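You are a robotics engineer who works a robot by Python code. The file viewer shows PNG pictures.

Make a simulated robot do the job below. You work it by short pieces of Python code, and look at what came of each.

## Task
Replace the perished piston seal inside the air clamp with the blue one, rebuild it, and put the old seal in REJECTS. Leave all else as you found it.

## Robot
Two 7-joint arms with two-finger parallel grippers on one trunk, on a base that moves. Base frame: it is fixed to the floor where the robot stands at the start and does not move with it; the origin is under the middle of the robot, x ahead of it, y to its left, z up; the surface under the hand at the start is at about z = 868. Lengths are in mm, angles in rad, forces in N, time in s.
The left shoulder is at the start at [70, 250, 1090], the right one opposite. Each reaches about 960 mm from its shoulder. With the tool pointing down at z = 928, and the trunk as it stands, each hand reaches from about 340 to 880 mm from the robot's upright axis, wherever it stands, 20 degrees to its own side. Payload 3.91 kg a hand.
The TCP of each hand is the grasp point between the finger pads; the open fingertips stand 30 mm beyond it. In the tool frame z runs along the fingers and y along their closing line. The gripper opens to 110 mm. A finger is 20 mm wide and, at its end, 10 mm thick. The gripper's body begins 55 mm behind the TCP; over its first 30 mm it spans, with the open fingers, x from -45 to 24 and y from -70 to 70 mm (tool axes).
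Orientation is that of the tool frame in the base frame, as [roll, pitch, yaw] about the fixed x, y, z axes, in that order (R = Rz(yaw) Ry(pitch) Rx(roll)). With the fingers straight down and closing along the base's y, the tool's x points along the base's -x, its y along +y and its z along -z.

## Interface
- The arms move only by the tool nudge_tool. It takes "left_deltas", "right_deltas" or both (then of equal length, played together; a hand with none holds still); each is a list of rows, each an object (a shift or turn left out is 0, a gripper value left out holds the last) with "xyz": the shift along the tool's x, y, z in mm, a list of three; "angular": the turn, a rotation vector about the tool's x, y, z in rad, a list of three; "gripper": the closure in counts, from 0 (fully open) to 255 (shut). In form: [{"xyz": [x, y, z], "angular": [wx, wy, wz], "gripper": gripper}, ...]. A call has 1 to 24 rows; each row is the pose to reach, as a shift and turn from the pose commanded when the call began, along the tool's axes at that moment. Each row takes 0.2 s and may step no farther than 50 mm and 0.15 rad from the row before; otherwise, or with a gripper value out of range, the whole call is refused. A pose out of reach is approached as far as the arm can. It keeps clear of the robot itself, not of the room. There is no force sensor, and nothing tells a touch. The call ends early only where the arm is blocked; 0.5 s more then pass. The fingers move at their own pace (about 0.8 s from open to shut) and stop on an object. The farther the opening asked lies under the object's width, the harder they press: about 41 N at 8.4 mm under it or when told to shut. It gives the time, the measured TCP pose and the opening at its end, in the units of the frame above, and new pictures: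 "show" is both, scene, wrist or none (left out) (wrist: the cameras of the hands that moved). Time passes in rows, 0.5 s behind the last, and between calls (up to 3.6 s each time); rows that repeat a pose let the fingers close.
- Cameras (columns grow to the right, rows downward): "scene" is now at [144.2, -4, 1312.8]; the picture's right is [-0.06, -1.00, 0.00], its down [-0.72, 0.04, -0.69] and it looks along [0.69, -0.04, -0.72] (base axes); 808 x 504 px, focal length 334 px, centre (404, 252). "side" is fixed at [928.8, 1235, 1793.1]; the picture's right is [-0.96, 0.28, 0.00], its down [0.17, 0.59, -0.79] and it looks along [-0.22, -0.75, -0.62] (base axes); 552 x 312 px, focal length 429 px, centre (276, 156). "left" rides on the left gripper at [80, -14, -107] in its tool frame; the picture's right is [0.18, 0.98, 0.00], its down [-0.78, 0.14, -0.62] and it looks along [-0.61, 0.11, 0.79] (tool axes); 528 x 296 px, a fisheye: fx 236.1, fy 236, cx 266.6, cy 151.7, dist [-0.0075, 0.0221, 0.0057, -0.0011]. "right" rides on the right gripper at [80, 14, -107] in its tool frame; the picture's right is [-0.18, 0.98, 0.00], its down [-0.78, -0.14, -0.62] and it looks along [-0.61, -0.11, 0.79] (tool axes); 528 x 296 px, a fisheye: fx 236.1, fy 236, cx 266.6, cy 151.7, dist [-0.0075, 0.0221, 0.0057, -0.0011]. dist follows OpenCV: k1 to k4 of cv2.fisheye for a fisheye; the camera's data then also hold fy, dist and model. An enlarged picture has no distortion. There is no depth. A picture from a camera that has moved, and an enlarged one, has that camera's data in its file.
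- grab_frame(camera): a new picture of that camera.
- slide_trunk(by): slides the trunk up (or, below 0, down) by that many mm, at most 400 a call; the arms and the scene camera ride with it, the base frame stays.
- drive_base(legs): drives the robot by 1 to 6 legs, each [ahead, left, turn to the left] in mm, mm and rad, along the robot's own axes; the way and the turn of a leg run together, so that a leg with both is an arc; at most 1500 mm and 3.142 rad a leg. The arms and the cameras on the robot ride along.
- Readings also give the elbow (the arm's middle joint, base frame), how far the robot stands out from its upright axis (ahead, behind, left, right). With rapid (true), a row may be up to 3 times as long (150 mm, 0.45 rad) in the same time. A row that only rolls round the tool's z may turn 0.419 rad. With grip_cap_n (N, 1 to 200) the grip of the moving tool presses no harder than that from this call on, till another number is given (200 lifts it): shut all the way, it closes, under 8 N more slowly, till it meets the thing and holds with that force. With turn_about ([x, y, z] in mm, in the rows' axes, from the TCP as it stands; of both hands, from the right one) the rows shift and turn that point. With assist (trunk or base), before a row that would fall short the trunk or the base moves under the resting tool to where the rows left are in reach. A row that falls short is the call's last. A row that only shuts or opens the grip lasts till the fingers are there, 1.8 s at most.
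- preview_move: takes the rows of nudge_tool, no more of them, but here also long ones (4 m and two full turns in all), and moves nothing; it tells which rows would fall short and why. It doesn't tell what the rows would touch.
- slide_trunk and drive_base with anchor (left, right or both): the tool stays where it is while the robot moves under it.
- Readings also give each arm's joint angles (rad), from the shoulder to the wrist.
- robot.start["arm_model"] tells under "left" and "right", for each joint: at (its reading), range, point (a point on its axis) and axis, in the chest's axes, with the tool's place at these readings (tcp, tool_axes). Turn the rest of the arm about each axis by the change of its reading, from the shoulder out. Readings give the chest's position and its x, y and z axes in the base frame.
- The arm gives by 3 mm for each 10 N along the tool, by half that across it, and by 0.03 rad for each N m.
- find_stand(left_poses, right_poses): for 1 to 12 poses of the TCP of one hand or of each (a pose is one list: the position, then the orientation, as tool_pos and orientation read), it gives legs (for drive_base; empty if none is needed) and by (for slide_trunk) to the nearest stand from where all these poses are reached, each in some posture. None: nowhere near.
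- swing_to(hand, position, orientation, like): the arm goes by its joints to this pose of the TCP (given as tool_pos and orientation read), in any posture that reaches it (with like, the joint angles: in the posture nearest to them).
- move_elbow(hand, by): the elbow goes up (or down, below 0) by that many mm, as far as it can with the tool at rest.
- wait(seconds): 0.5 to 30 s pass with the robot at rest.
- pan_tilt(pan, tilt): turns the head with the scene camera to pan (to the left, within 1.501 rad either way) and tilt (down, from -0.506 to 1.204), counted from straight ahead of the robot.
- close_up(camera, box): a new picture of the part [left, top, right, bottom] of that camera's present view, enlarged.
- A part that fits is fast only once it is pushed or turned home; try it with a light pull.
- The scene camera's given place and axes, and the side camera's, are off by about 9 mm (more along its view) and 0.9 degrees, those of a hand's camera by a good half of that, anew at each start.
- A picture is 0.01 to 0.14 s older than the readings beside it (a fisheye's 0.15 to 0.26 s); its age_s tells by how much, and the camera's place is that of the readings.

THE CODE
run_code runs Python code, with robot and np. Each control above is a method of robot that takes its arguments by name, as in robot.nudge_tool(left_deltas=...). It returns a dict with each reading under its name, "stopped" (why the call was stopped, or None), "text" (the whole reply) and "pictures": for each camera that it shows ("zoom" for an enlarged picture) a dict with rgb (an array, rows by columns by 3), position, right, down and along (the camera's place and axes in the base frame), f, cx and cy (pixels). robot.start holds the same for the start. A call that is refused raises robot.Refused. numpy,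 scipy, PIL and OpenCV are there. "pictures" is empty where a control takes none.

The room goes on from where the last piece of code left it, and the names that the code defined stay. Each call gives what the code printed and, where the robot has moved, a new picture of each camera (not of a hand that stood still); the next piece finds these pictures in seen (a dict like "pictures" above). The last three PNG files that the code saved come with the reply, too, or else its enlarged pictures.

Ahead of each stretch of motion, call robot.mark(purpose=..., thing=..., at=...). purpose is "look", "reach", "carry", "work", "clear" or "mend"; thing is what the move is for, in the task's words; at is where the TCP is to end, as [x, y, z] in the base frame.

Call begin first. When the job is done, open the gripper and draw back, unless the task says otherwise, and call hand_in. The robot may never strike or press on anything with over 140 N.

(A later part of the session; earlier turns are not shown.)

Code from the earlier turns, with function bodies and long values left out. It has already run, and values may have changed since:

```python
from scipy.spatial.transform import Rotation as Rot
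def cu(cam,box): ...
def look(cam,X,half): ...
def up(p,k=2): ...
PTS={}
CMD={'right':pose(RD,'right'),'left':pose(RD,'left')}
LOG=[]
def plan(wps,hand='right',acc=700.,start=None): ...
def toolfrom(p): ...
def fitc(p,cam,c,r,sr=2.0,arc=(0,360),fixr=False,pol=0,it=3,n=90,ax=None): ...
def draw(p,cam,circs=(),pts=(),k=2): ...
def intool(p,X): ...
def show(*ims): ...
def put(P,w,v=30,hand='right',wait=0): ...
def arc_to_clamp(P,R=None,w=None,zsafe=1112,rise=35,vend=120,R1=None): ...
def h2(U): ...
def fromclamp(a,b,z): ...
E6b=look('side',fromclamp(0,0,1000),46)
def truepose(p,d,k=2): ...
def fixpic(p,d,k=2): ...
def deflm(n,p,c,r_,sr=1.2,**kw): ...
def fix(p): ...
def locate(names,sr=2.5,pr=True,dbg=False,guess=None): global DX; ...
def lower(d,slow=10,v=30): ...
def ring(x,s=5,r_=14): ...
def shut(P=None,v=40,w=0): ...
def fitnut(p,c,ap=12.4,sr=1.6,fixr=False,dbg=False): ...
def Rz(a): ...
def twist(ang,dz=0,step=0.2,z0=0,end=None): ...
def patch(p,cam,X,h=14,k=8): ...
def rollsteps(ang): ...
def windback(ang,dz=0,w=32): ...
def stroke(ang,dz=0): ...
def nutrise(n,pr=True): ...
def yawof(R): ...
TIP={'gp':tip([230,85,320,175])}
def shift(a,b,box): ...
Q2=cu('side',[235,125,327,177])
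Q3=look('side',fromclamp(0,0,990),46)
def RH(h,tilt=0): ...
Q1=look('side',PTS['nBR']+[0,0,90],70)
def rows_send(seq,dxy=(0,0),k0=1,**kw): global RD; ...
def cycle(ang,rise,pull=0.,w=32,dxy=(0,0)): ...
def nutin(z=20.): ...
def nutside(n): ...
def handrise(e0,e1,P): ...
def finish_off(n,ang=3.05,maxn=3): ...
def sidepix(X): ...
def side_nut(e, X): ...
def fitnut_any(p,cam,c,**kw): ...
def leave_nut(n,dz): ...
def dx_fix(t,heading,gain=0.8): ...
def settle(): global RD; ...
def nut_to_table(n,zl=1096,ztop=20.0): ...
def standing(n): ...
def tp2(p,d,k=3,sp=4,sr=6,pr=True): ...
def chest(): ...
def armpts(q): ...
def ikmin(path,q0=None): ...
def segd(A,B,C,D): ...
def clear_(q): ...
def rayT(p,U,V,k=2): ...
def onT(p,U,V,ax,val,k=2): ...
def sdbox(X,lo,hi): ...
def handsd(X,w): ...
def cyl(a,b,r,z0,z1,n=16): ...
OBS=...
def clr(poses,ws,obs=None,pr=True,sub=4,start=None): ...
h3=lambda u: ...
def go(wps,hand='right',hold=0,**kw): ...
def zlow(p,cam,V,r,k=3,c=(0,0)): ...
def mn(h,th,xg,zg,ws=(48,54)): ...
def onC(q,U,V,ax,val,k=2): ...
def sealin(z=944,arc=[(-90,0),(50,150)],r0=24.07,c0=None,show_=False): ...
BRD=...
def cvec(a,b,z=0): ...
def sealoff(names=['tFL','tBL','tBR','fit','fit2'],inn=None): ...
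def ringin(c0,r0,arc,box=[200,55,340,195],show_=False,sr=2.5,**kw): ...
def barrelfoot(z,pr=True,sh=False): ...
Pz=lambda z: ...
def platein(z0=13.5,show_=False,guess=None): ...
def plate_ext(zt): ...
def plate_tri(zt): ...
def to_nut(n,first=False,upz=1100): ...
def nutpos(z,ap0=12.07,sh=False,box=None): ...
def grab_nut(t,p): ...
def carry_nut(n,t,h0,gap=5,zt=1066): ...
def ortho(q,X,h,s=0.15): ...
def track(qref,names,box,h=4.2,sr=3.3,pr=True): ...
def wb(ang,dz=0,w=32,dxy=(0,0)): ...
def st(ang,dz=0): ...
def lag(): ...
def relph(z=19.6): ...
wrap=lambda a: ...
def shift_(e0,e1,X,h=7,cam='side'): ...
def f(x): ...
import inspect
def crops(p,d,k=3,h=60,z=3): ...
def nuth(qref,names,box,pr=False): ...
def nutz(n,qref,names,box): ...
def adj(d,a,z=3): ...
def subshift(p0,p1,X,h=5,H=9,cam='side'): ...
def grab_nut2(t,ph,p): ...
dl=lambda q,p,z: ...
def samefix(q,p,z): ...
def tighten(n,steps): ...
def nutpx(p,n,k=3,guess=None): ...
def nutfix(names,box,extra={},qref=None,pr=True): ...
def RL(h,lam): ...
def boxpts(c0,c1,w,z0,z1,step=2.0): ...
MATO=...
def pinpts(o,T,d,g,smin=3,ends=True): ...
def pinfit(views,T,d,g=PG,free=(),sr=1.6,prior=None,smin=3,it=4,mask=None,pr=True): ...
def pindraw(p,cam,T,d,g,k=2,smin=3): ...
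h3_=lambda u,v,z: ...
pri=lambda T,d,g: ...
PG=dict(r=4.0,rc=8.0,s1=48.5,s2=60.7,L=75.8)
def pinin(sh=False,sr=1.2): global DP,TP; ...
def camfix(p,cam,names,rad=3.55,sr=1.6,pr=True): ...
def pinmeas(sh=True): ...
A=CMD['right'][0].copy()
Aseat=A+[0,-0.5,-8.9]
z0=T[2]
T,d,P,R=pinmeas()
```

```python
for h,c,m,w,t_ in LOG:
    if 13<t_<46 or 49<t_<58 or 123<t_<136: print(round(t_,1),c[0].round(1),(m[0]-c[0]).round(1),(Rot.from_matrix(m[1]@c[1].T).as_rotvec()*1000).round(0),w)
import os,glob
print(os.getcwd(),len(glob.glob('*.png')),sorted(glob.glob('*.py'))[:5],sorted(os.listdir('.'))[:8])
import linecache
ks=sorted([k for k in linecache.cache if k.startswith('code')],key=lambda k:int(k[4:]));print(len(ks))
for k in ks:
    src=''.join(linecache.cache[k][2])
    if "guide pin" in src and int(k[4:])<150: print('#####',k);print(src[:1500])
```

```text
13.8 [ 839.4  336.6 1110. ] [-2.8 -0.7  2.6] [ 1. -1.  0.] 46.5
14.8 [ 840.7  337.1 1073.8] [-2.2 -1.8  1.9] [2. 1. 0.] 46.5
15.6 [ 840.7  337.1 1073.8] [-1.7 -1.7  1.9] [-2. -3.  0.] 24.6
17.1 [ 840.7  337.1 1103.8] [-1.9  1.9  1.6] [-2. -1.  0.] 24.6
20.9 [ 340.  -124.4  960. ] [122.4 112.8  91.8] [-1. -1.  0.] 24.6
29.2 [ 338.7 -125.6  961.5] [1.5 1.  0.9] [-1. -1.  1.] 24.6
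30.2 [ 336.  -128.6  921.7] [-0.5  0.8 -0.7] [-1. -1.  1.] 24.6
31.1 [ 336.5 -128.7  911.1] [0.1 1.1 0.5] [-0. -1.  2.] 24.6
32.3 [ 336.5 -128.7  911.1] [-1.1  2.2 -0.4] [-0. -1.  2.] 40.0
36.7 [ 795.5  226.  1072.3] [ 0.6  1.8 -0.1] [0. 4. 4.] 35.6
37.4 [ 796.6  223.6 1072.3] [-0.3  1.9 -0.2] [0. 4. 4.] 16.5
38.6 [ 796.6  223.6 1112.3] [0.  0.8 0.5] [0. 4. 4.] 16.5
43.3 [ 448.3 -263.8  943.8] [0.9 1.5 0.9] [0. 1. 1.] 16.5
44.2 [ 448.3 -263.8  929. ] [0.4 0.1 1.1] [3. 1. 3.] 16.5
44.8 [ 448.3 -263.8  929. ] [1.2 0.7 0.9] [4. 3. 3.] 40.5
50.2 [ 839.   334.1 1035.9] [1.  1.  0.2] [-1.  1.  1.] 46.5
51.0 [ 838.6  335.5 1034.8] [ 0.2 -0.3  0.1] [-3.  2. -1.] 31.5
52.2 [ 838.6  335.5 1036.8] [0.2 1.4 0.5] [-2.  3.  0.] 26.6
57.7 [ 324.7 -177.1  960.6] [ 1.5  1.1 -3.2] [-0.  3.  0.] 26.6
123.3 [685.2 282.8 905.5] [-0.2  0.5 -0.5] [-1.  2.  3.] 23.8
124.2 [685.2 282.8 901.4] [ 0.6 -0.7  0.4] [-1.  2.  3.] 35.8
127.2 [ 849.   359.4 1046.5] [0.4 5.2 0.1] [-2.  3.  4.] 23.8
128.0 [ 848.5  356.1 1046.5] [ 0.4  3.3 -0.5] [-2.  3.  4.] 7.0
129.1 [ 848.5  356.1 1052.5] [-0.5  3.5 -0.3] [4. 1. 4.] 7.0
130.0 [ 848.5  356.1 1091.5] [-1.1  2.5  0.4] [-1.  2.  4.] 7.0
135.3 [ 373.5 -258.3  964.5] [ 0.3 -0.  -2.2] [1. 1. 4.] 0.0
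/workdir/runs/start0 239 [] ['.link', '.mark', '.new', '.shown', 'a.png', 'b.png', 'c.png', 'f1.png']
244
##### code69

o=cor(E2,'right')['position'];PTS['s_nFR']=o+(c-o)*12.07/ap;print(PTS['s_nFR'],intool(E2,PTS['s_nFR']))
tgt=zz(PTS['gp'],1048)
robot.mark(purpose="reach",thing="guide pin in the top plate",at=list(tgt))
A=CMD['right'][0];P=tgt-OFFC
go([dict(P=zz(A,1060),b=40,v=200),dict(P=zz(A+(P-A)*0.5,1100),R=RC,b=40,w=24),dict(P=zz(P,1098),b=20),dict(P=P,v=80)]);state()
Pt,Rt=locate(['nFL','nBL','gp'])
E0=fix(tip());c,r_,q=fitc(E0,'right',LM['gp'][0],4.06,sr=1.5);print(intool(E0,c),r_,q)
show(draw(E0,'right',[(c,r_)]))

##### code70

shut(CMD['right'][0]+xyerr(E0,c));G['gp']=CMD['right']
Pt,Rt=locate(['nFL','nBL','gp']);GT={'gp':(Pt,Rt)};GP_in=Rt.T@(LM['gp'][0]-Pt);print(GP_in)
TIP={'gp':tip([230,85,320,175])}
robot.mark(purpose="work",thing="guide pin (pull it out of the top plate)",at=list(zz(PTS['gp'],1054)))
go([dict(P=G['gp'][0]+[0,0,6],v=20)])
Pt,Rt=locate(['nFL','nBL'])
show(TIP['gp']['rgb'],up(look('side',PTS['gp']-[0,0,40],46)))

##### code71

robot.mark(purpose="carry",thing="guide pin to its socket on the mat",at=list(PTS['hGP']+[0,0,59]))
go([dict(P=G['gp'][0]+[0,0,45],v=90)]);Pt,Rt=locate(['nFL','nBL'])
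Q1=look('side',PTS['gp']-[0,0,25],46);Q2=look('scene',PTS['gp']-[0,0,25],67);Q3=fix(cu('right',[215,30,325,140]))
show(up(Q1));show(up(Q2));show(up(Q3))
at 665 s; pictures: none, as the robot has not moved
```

```python
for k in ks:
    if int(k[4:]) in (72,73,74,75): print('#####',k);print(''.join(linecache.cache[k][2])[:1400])
show(TIP['gp']['rgb'],up(Q3,1));show(up(Q1),up(Q2))
```

```text
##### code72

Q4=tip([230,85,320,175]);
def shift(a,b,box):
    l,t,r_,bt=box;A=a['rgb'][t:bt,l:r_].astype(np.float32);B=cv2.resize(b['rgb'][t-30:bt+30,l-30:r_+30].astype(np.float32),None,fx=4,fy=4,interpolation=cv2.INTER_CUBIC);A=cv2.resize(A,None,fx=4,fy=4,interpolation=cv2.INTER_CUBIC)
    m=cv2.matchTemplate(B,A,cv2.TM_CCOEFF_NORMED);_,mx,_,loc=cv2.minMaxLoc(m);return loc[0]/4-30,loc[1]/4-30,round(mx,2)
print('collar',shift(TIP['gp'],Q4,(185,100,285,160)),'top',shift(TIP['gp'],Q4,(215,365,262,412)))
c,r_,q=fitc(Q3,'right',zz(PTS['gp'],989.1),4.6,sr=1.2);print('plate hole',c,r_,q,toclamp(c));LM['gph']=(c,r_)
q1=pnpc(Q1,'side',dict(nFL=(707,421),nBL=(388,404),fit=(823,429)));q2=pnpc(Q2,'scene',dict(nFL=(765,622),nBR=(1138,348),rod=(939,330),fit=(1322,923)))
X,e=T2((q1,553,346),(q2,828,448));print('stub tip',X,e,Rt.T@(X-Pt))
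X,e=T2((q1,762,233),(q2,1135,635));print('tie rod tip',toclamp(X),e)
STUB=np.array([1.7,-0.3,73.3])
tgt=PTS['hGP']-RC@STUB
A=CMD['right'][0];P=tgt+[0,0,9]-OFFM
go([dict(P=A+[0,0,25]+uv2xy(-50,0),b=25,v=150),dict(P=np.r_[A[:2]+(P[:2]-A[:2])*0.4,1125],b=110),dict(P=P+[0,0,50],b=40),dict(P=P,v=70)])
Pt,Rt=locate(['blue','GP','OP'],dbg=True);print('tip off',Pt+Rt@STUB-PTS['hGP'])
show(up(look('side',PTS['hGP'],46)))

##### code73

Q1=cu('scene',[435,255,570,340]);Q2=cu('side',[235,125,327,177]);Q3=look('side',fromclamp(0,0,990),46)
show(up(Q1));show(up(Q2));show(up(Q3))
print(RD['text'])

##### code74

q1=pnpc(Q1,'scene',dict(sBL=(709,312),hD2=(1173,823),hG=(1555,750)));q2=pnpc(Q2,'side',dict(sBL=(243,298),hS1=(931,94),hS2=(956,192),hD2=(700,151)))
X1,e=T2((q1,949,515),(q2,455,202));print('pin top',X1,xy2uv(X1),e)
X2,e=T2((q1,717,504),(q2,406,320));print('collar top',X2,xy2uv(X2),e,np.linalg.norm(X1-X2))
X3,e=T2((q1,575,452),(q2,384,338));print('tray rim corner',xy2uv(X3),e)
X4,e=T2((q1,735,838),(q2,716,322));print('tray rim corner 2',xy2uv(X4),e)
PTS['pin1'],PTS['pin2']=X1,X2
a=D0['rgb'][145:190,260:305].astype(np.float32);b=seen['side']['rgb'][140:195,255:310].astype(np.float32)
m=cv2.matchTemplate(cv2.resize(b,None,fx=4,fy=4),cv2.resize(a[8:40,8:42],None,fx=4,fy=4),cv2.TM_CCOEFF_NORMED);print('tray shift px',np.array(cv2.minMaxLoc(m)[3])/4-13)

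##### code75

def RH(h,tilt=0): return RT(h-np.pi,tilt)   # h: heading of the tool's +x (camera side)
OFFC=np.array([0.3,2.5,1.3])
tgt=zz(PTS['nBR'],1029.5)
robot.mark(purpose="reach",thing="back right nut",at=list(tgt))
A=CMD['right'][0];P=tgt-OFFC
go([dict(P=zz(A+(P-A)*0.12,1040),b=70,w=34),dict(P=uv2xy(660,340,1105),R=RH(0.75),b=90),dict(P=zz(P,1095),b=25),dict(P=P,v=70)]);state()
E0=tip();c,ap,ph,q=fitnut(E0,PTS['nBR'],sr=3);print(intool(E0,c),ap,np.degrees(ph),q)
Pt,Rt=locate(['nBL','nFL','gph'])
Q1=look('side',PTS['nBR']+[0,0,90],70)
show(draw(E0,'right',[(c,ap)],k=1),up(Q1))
at 665 s; pictures: v228.png, v229.png, v230.png
```

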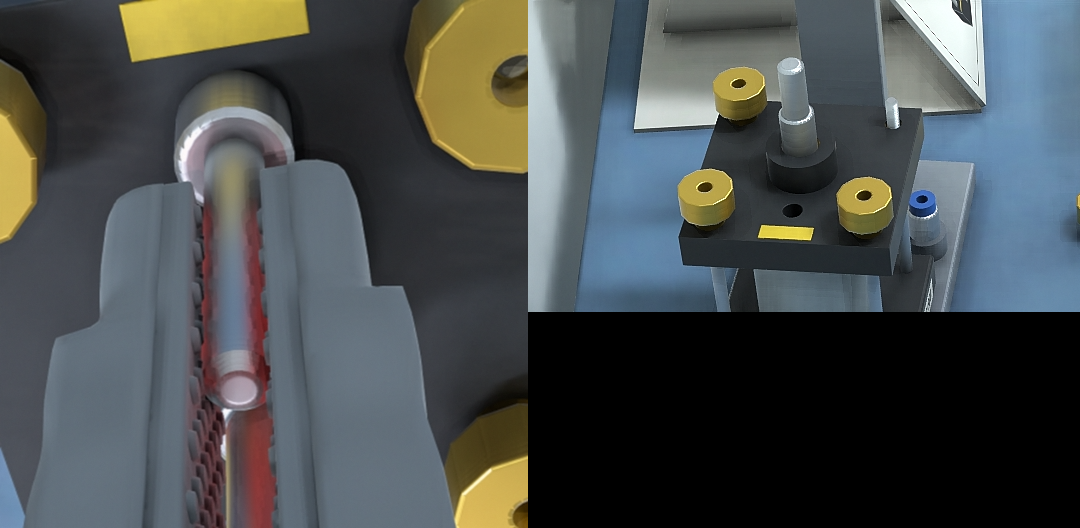

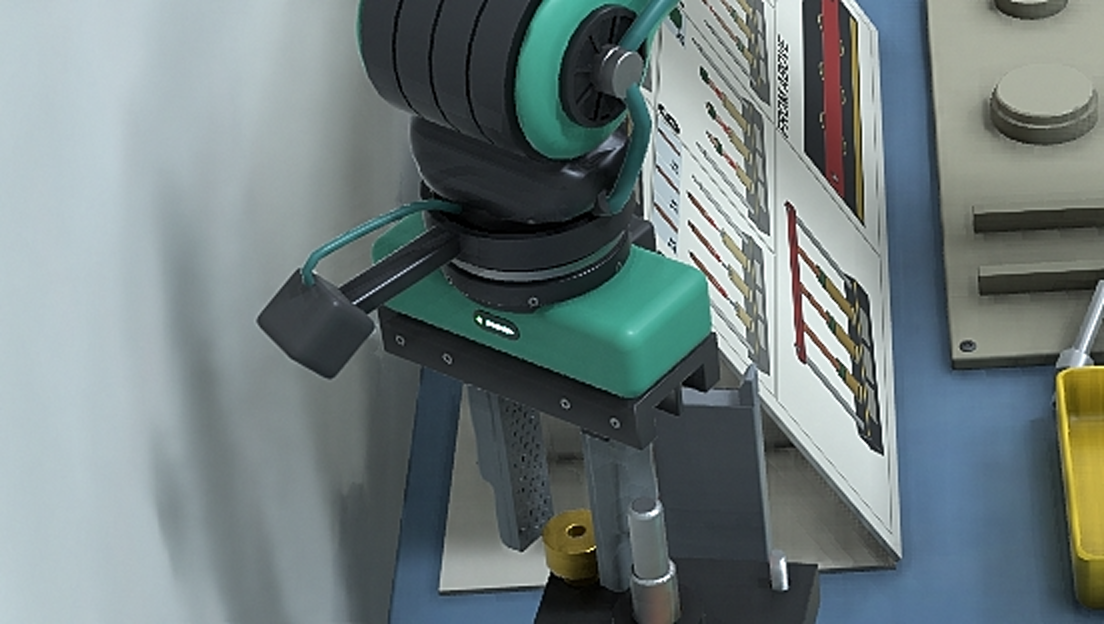

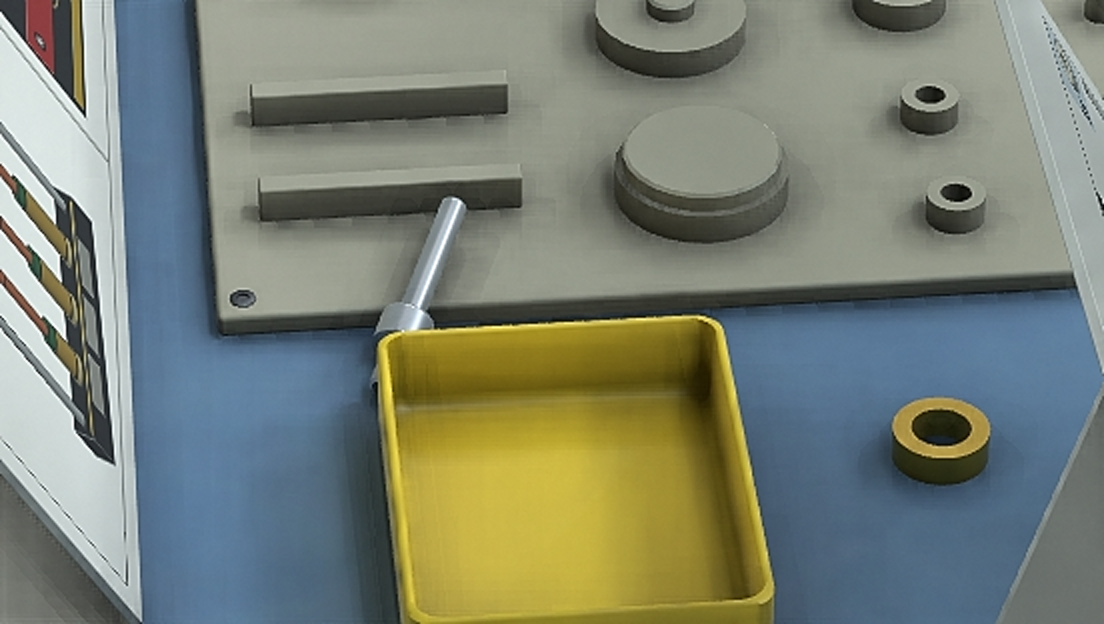

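```python
robot.mark(purpose='work',thing='guide pin',at=[float(x) for x in Aseat+[0,0,17.5]])
go([dict(P=Aseat+[0,0.2,17.5],v=35)]);settle()
T,d,P,R=pinmeas()
```

```text
t 665.8 rows 3 meas [ 851.1  381.5 1071. ] m-c [0.3 2.8 0.8] rot mrad [1. 0. 3.] w 6.1 q [ 1.55 -0.12 -2.15  0.93 -1.6   1.67 -0.57] 
   rigid: stub end [ 0.32 -0.39  2.07] dir [   -5.     1. -1000.] true-cmd [0.6  1.67 0.65]
   both: stub end [ 0.33 -0.28  2.1 ] dir [   -4.    -5. -1000.] top [ 849.97  361.1  1067.55] top in tool [-12.92  -0.12  14.81] collar gap 17.2
at 666 s; pictures: scene, right, side, v231.png
```

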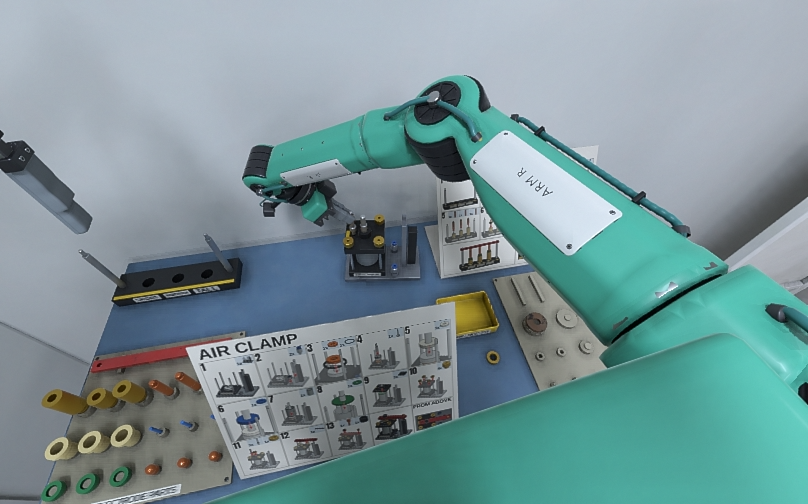

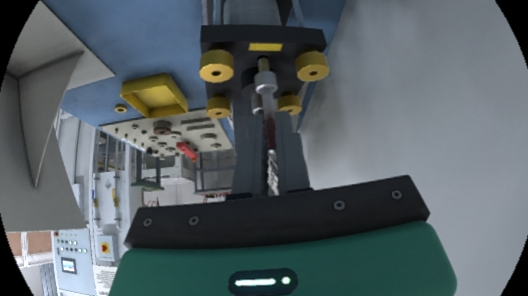

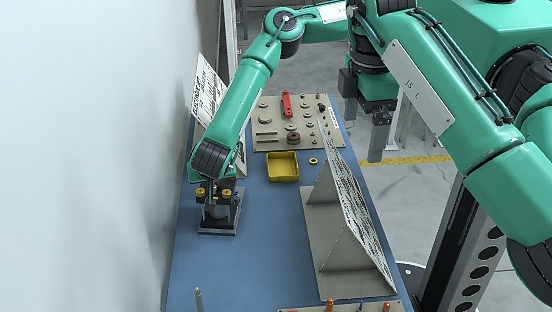

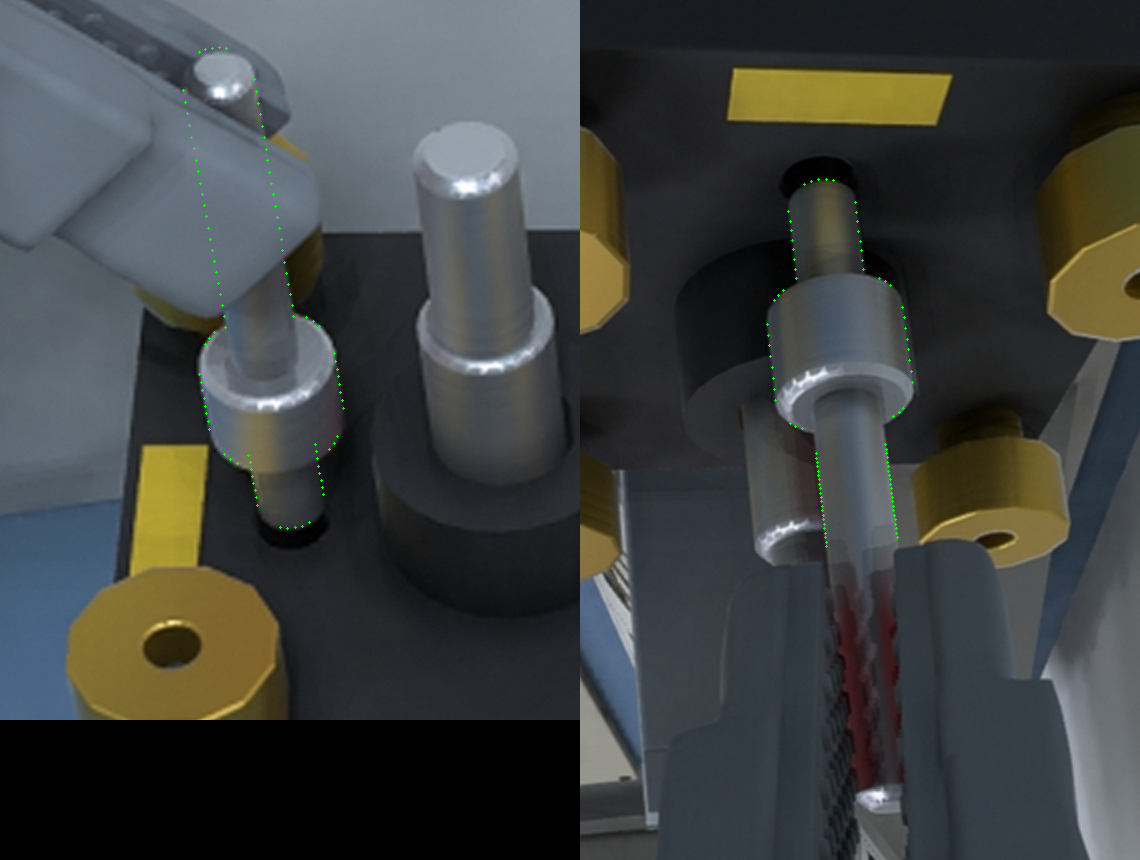

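```python
A=CMD['right'][0].copy()
robot.mark(purpose='work',thing='guide pin',at=[float(x) for x in Aseat])
go([dict(P=A+[-0.15,0.1,-3],v=14,b=1),dict(P=Aseat+[0,-0.1,0],v=22,b=1),dict(P=Aseat+[-0.2,-2.6,-8.7],v=14)]);settle()
T,d,P,R=pinmeas()
```

```text
t 668.3 rows 9 meas [ 850.   380.6 1052.2] m-c [-0.6  4.7  8.2] rot mrad [-2. -1.  1.] w 6.1 q [ 1.52 -0.13 -2.17  0.88 -1.62  1.66 -0.58] 
   rigid: stub end [ -0.02   0.23 -15.16] dir [   -5.    -5. -1000.] true-cmd [0.52 5.53 9.51]
   both: stub end [ -0.28  -0.48 -15.53] dir [   -6.    -9. -1000.] top [ 849.51  361.23 1049.92] top in tool [-13.37  -0.18  15.7 ] collar gap -0.43
at 669 s; pictures: scene, right, side, v232.png
```

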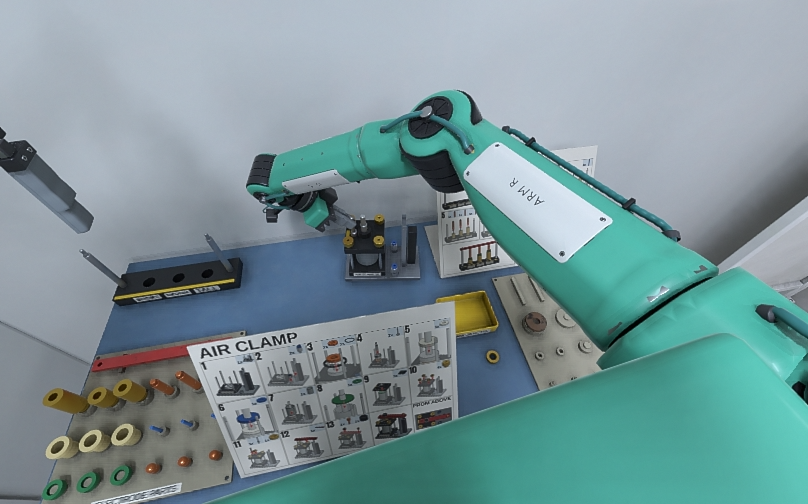

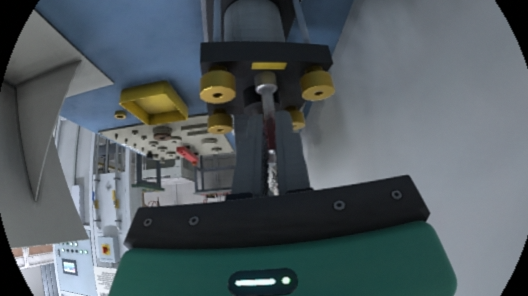

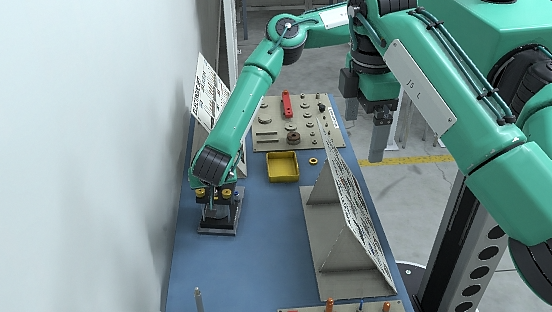

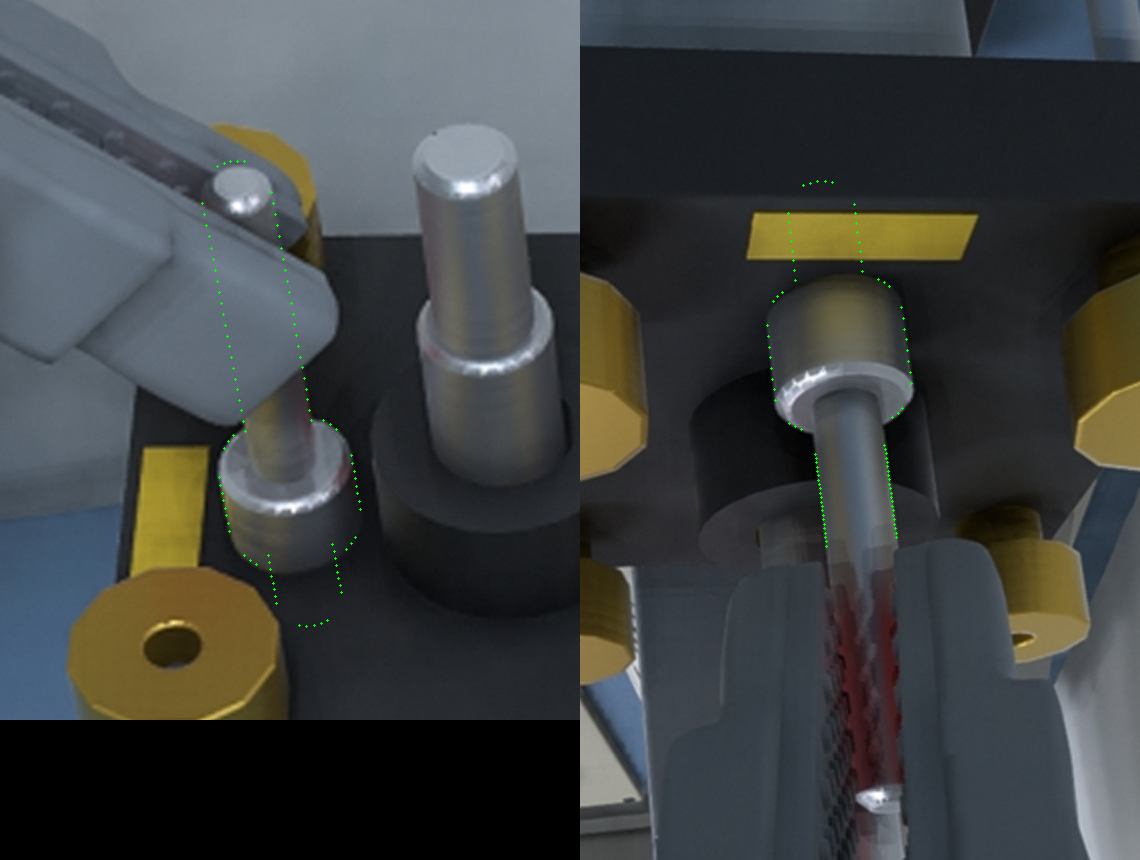

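```python
z0=T[2];S0=look('scene',PTS['gph']+[0,0,30],40)
go([dict(P=Aseat+[0,0.0,-1.0],v=16,b=0.3),dict(P=Aseat+[0,0.0,1.1],v=5)]);settle()
T,d,P,R=pinmeas();print('rise',T[2]-z0)
S1=look('scene',PTS['gph']+[0,0,30],40)
def subs(S0,S1,X,h):
    return subshift(S0,S1,X,h=h,H=h+8,cam='scene')
print('top',subs(S0,S1,np.r_[PTS['gph'][:2],1049],12),'collar',subs(S0,S1,PTS['gph']+[-5,0,10],22),'nut',subs(S0,S1,PTS['nFL2'],22))
```

```text
t 670.2 rows 7 meas [ 850.7  381.1 1053. ] m-c [-0.1  2.6 -0.8] rot mrad [ 2.  3. -1.] w 6.1 q [ 1.52 -0.13 -2.16  0.9  -1.61  1.66 -0.58] 
   rigid: stub end [  0.06  -0.07 -14.63] dir [   -3.     0. -1000.] true-cmd [0.2  2.23 0.35]
   both: stub end [ -0.05   0.27 -14.47] dir [   -5.    -3. -1000.] top [ 849.63  361.48 1050.98] top in tool [-12.98  -0.08  14.69] collar gap 0.63
rise 1.0631068956763556
top (np.float32(-2.15), np.float64(1.36), 0.99) collar (np.float32(-3.07), np.float64(1.24), 0.99) nut (np.float32(-0.21), np.float64(0.09), 1.0)
at 671 s; pictures: scene, side, v233.png
```

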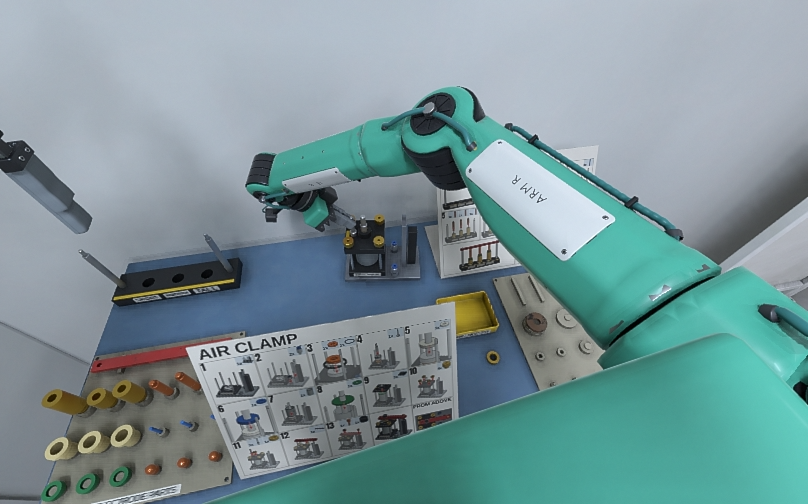

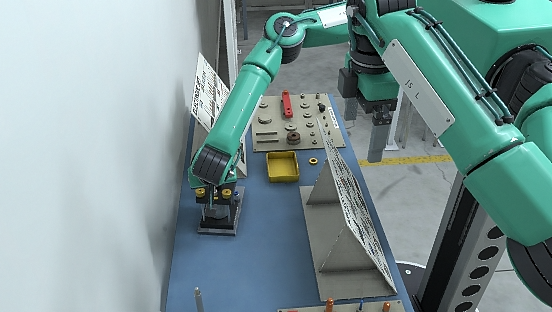

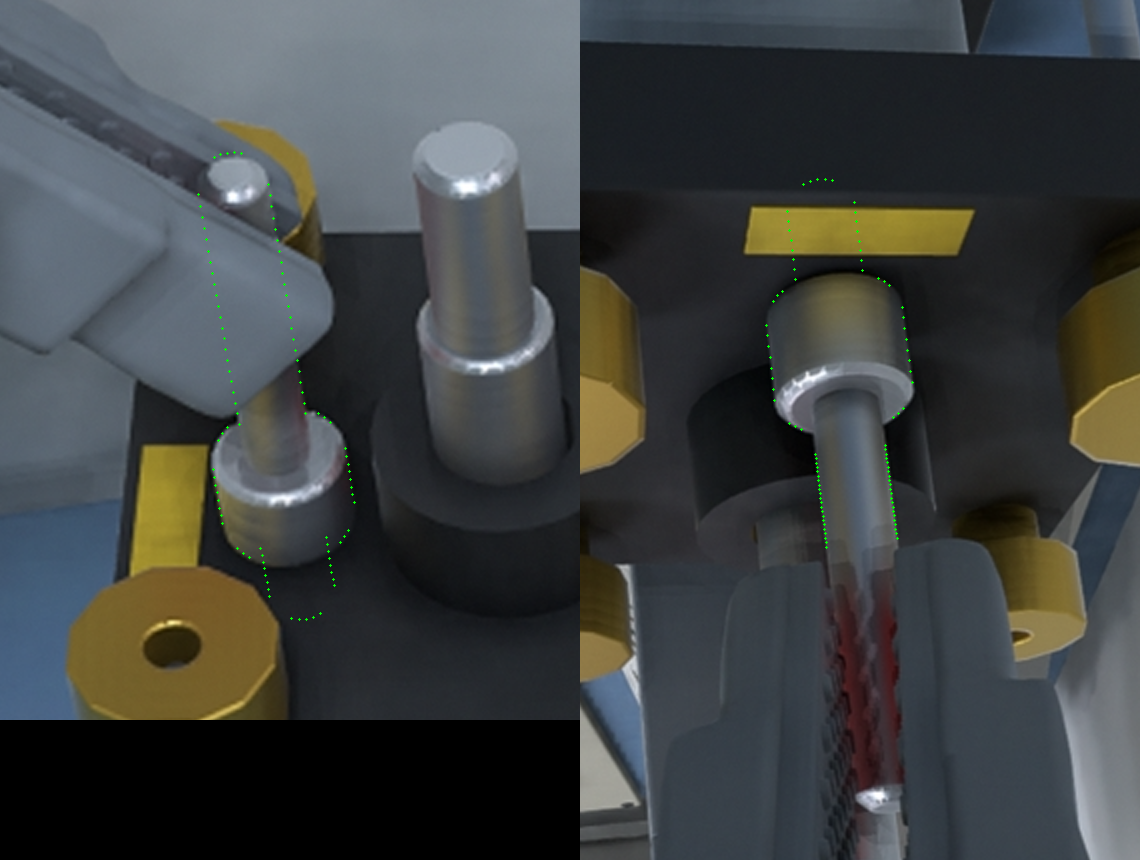

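```python
robot.mark(purpose='work',thing='guide pin',at=[float(x) for x in Aseat])
go([dict(P=Aseat+[-0.1,0.35,16.8],v=35)]);settle()
T,d,P,R=pinmeas(False)
off=(T+d*PG['L']-PTS['gph'])[:2];assert np.linalg.norm(off)<0.7,off
A=CMD['right'][0].copy()
go([dict(P=A+[*(-0.5*off),-2.5],v=14,b=1),dict(P=Aseat+[0,0.15,0],v=22,b=1),dict(P=Aseat+[-0.2,-3.0,-11],v=15)]);settle()
T,d,P,R=pinmeas()
```

```text
t 671.6 rows 3 meas [ 850.7  380.4 1070.1] m-c [-0.   1.5  0.6] rot mrad [2. 2. 0.] w 6.1 q [ 1.55 -0.12 -2.15  0.93 -1.6   1.67 -0.57] 
   rigid: stub end [-0.25  0.04  1.56] dir [   -4.     0. -1000.] true-cmd [0.09 1.98 0.83]
   both: stub end [-0.25  0.23  1.63] dir [   -4.    -2. -1000.] top [ 849.33  361.4  1067.08] top in tool [-13.07  -0.15  14.87] collar gap 16.73
t 674.2 rows 10 meas [ 850.1  380.9 1052. ] m-c [-0.5  5.4 10.3] rot mrad [-1. -2.  1.] w 6.1 q [ 1.51 -0.13 -2.16  0.88 -1.62  1.66 -0.58] 
   rigid: stub end [ -0.31  -0.58 -15.51] dir [   -4.    -5. -1000.] true-cmd [ 0.19  5.14 11.45]
   both: stub end [ -0.49  -0.43 -15.34] dir [   -7.    -8. -1000.] top [ 849.33  361.18 1050.1 ] top in tool [-13.14  -0.09  14.8 ] collar gap -0.24
at 675 s; pictures: scene, side, v234.png
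```

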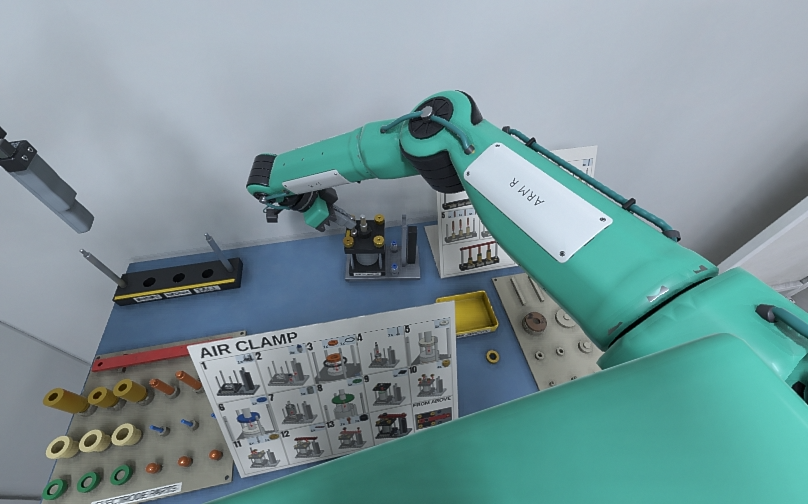

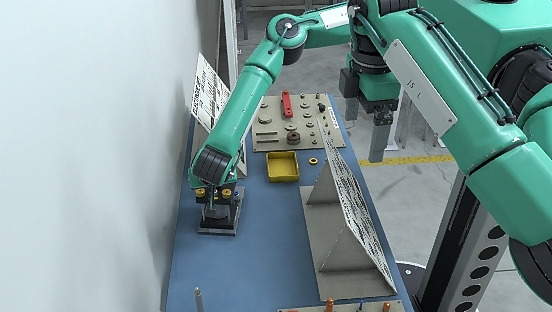

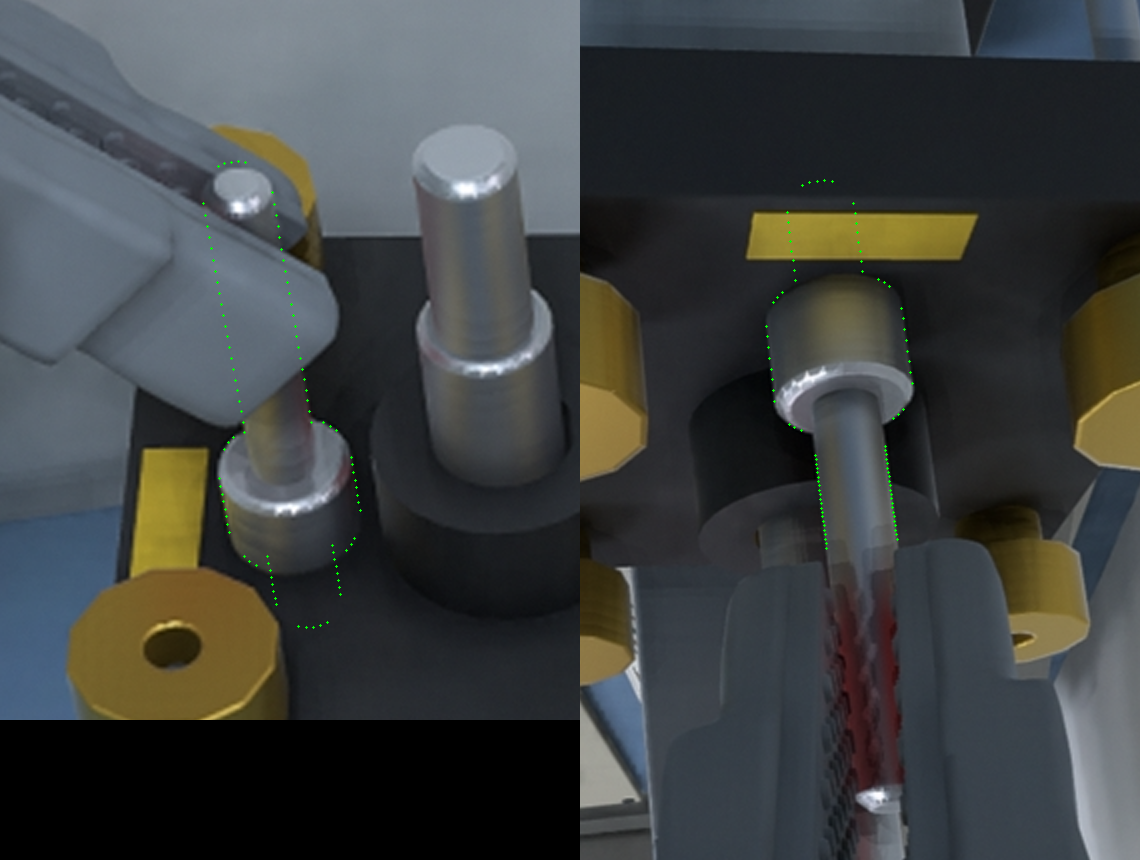

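```python
OBS['gpin']=np.array([[*(PTS['gph'][:2]+r*np.array([np.cos(a),np.sin(a)])),z] for a in np.arange(0,6.28,0.5) for r,z in [(4,zz_) for zz_ in np.arange(1004,1050,3)]+[(8,1001.7)]])
for n in ('FL','FR','BL','BR'): OBS['t'+n]=np.array([[*(PTS['tip'+n][:2]+r*np.array([np.cos(a),np.sin(a)])),z] for a in np.arange(0,6.28,0.4) for r,z in((12.5,1009.6),(12.5,1002),(5,1009.6))])
Gp=np.r_[PTS['gland'][:2],892.5]
for h in (-0.3,0,0.3,0.6,0.9,1.2): print(h,end=' ');clr([(Gp+[0,0,60],RH(h)),(Gp,RH(h))],44,{**BRD,**MATO})
s=look('scene',PTS['gland'],30);e=look('side',PTS['gland'],46)
show(draw(s,'scene',[(PTS['gland'],14)],k=1),draw(e,'side',[(PTS['gland'],14)],k=1))
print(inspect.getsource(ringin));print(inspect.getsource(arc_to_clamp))
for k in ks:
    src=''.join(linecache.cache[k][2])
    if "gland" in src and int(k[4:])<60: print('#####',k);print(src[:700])
```

```text
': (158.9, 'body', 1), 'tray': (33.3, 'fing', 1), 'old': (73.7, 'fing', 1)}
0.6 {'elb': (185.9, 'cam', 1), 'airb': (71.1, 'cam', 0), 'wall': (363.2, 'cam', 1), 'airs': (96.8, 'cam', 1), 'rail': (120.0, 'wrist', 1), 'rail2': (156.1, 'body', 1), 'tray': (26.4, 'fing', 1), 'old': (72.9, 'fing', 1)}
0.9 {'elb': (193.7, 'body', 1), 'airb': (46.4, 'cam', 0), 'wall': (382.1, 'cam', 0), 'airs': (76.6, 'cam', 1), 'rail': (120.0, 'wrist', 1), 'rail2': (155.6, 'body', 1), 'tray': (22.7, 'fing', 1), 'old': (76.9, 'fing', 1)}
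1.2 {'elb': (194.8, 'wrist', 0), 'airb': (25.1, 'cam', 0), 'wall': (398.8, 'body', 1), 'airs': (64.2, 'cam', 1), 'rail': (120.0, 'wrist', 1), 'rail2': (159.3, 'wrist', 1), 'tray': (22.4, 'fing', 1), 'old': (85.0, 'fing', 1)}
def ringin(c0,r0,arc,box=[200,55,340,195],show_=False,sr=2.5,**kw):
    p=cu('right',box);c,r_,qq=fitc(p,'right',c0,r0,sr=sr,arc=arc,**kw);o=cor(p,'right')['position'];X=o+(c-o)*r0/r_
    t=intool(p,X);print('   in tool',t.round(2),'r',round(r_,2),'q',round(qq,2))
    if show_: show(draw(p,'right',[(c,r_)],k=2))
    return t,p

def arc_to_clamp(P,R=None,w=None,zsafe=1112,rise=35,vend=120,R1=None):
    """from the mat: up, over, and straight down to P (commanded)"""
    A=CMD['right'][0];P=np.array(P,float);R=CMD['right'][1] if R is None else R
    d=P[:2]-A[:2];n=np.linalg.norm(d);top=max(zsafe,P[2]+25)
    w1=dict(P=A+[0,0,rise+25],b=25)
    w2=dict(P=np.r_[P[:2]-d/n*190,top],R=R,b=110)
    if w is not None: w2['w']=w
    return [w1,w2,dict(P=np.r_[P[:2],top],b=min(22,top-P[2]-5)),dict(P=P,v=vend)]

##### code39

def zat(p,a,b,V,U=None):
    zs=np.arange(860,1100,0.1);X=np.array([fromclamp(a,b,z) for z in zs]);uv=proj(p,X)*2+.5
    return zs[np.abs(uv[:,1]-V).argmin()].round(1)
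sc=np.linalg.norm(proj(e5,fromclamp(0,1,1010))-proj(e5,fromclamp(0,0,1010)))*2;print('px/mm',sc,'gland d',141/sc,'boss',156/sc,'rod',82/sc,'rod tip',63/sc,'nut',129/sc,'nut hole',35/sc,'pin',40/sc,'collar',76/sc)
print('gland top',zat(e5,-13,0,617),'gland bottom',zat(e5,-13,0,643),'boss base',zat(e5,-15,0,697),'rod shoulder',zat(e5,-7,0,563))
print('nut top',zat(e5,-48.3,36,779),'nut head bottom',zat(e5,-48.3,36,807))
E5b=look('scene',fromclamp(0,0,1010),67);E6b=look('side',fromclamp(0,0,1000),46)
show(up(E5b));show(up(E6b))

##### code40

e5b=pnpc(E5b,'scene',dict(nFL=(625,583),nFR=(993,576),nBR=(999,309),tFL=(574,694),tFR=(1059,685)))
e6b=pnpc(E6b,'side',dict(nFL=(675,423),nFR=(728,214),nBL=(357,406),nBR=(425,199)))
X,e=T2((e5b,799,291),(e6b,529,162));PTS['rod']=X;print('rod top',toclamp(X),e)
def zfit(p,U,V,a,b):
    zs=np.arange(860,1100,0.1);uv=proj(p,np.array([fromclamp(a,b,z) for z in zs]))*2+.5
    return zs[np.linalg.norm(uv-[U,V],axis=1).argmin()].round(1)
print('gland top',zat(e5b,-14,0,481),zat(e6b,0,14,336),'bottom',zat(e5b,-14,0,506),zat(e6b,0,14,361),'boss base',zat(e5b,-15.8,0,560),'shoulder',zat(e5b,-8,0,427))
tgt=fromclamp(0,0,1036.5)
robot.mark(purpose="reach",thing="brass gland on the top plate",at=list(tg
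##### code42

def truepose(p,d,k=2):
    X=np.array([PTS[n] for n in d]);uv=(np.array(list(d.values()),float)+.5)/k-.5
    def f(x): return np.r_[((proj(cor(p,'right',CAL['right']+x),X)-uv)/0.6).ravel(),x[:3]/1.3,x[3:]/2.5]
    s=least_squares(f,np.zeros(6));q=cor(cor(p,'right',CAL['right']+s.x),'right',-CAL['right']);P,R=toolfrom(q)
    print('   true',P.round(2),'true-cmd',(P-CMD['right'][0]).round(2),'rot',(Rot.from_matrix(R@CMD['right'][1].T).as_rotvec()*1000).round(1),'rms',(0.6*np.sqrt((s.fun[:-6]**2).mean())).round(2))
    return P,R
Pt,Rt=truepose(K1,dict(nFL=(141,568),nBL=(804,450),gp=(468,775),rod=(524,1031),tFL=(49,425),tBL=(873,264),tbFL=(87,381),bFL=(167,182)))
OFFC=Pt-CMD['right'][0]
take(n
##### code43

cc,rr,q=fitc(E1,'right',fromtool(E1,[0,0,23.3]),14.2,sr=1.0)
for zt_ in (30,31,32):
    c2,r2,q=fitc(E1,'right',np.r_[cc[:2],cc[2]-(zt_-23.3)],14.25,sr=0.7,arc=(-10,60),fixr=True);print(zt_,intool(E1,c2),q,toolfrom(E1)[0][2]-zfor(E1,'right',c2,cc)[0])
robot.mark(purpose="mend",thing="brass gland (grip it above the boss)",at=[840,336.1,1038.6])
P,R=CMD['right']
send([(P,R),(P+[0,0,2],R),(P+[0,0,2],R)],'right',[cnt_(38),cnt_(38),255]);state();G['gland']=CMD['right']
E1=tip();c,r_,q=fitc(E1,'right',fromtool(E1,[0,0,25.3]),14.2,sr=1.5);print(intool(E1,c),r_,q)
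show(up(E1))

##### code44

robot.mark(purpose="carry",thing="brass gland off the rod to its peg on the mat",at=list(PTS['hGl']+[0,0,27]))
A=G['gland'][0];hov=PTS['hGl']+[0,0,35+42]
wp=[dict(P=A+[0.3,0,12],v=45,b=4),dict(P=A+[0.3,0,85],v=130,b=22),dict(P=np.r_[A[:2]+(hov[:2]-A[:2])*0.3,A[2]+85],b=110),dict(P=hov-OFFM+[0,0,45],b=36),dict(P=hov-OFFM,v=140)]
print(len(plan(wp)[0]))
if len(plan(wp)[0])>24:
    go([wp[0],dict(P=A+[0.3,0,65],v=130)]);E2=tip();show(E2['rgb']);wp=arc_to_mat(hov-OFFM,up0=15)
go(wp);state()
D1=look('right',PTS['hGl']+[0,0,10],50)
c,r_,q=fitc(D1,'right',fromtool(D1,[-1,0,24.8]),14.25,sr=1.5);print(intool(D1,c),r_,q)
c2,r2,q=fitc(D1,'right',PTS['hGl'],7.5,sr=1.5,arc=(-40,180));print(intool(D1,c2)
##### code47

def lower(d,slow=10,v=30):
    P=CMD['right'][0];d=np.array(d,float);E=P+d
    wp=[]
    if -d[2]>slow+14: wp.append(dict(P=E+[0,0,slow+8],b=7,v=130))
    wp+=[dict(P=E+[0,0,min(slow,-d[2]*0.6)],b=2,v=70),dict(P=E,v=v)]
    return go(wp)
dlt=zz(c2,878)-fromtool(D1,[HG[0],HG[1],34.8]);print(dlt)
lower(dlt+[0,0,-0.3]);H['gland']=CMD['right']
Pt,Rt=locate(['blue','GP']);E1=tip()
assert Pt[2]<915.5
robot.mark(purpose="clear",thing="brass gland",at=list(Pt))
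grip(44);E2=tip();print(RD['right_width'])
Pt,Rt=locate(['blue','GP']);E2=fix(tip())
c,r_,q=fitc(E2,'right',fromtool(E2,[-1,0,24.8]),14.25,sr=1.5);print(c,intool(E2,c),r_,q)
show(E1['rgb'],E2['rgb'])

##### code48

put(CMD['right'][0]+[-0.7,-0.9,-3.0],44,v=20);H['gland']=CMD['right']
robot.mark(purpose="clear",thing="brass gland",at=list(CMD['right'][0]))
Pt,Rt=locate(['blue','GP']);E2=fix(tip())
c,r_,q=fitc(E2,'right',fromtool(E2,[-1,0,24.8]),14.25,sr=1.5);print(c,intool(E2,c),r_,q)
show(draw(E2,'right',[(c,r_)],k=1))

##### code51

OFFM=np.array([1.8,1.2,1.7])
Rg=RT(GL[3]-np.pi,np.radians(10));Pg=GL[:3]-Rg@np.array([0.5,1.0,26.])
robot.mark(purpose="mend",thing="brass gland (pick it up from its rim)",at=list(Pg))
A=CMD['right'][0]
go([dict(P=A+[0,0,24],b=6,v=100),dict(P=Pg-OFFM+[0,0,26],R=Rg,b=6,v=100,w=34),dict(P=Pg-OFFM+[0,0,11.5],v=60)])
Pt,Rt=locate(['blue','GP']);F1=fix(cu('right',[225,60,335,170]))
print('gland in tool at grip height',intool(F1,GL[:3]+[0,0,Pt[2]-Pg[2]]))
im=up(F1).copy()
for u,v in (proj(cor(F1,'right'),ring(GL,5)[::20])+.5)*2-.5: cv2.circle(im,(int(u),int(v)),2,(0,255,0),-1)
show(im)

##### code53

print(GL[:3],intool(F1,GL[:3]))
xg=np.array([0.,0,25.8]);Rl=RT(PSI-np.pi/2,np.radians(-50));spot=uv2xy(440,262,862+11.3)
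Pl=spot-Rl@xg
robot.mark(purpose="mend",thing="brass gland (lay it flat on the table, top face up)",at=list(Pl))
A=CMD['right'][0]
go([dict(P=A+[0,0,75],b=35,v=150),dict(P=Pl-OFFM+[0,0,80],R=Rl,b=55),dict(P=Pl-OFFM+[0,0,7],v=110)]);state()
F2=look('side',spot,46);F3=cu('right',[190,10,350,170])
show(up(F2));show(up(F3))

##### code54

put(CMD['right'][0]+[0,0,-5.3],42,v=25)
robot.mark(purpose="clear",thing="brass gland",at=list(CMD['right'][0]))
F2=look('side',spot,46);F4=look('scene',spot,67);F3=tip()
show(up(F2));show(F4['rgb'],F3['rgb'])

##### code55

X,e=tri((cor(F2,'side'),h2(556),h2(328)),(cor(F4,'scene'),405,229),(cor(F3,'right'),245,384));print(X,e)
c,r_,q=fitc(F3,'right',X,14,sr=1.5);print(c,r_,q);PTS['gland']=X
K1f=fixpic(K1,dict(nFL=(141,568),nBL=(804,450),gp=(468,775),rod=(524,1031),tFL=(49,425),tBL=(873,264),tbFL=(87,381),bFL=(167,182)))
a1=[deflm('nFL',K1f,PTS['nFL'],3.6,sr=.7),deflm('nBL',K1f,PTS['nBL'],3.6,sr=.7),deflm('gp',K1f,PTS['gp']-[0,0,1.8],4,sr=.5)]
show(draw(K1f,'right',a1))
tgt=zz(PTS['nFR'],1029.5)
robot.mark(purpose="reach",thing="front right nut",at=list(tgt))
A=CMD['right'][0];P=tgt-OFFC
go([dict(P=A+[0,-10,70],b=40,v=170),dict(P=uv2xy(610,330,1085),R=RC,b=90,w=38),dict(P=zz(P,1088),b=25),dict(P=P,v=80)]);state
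at 675 s; pictures: v235.png
```

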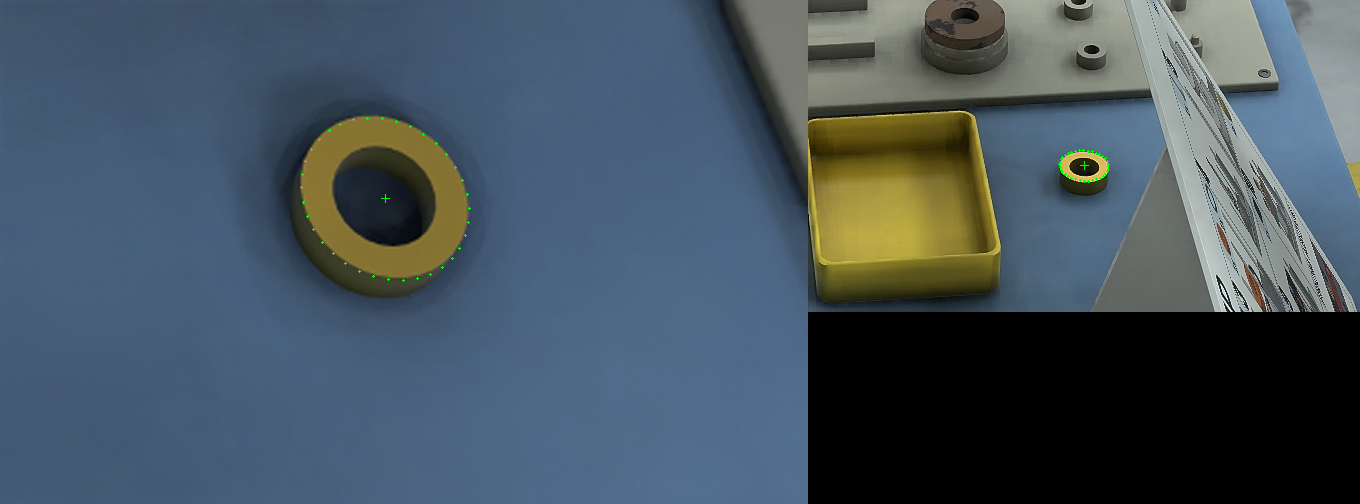

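```python
Rpin=CMD['right'][1];Ae=Aseat+[0,0,-0.8];RG=RH(0.9);Gpre=Gp+[0,0,18]
WP=[dict(P=Ae-Rpin[:,2]*30+[0,0,6],b=10,v=120),dict(P=[800,385,1125],R=RL(1.4,-0.5),b=45),dict(P=[630,195,1075],R=RL(1.0,-0.08),b=90,w=44),dict(P=Gpre+[0,0,70],R=RG,b=50),dict(P=Gpre,v=170)]
ps,gs=plan(WP,start=(Ae,Rpin));print(len(ps));o=clr(ps,[18]*5+[44]*(len(ps)-5),{**OBS,**BRD,**MATO},start=(Ae,Rpin));print(gs,np.round(ikmin(ps)[-1],2))
```

```text
15
{'rod': (11.7, 'tip', 0), 'fork': (56.7, 'tip', 5), 'tFL': (16.0, 'tip', 0), 'tBL': (17.2, 'tip', 0), 'tFR': (49.8, 'tip', 0), 'tBR': (57.6, 'tip', 0), 'plate': (35.7, 'tip', 0), 'gpin': (4.4, 'tip', 1), 'elb': (123.7, 'tip', 6), 'airb': (36.5, 'cam', 11), 'wall': (88.6, 'body', 0), 'airs': (72.2, 'cam', 11), 'rail': (124.9, 'fing', 14), 'rail2': (159.2, 'wrist', 13), 'tray': (27.5, 'fing', 14), 'old': (77.7, 'fing', 14)}
[None, None, None, 153, 153, 153, 153, 153, 153, 153, 153, 153, 153, 153, 153] [ 1.29  1.04 -2.25  2.14 -2.3   0.94  0.39]
at 675 s; pictures: none, as the robot has not moved
```

```python
robot.mark(purpose='clear',thing='guide pin',at=[float(x) for x in Ae-Rpin[:,2]*30])
put(Ae,18,v=25)
robot.mark(purpose='reach',thing='brass gland',at=[float(x) for x in Gp])
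go(WP);settle()
p=cu('right',[215,55,335,175]);P,R=toolfrom(p)
c,r_,qq=fitc(p,'right',PTS['gland'],14.1,sr=3.0,pol=-1);c2,r2,q2=fitc(p,'right',c,8.65,sr=1.2,pol=1);print(c,r_,qq,c2,r2,q2,intool(p,c))
show(draw(p,'right',[(c,r_),(c2,r2)],k=2))
e=look('side',fromclamp(0,0,1000),46)
print('pin top',subshift(E6b,e,np.r_[PTS['gph'][:2],1047],h=7,H=11),'collar',subshift(E6b,e,np.r_[PTS['gph'][:2],1000],h=20,H=24),'yellow',subshift(E6b,e,fromclamp(-11,44,989.1),h=6,H=10))
show(up(E6b,2)[100:,250:850],up(e,2)[100:,250:850])
```

```text
t 675.8 rows 4 meas [ 850.4  380.4 1051.8] m-c [-0.4  1.9 -0.1] rot mrad [-2.  3.  1.] w 18.3 q [ 1.52 -0.13 -2.16  0.9  -1.62  1.66 -0.58] 
t 679.9 rows 15 meas [481.9 161.1 907.7] m-c [-0.  -0.2 -2.8] rot mrad [2. 3. 7.] w 44.1 q [ 1.2   1.06 -2.14  2.14 -2.32  0.98  0.35] 
[482.58 160.92 870.95] 13.748177506049608 1.0 [482.59 160.93 870.95] 8.451280723874449 1.0 [ 1.42  0.2  36.98]
pin top (np.float32(1.15), np.float64(0.91), 0.96) collar (np.float32(0.97), np.float64(1.06), 0.97) yellow (np.float32(-0.44), np.float64(0.73), 0.98)
at 680 s; pictures: scene, right, side, v236.png, v237.png
```

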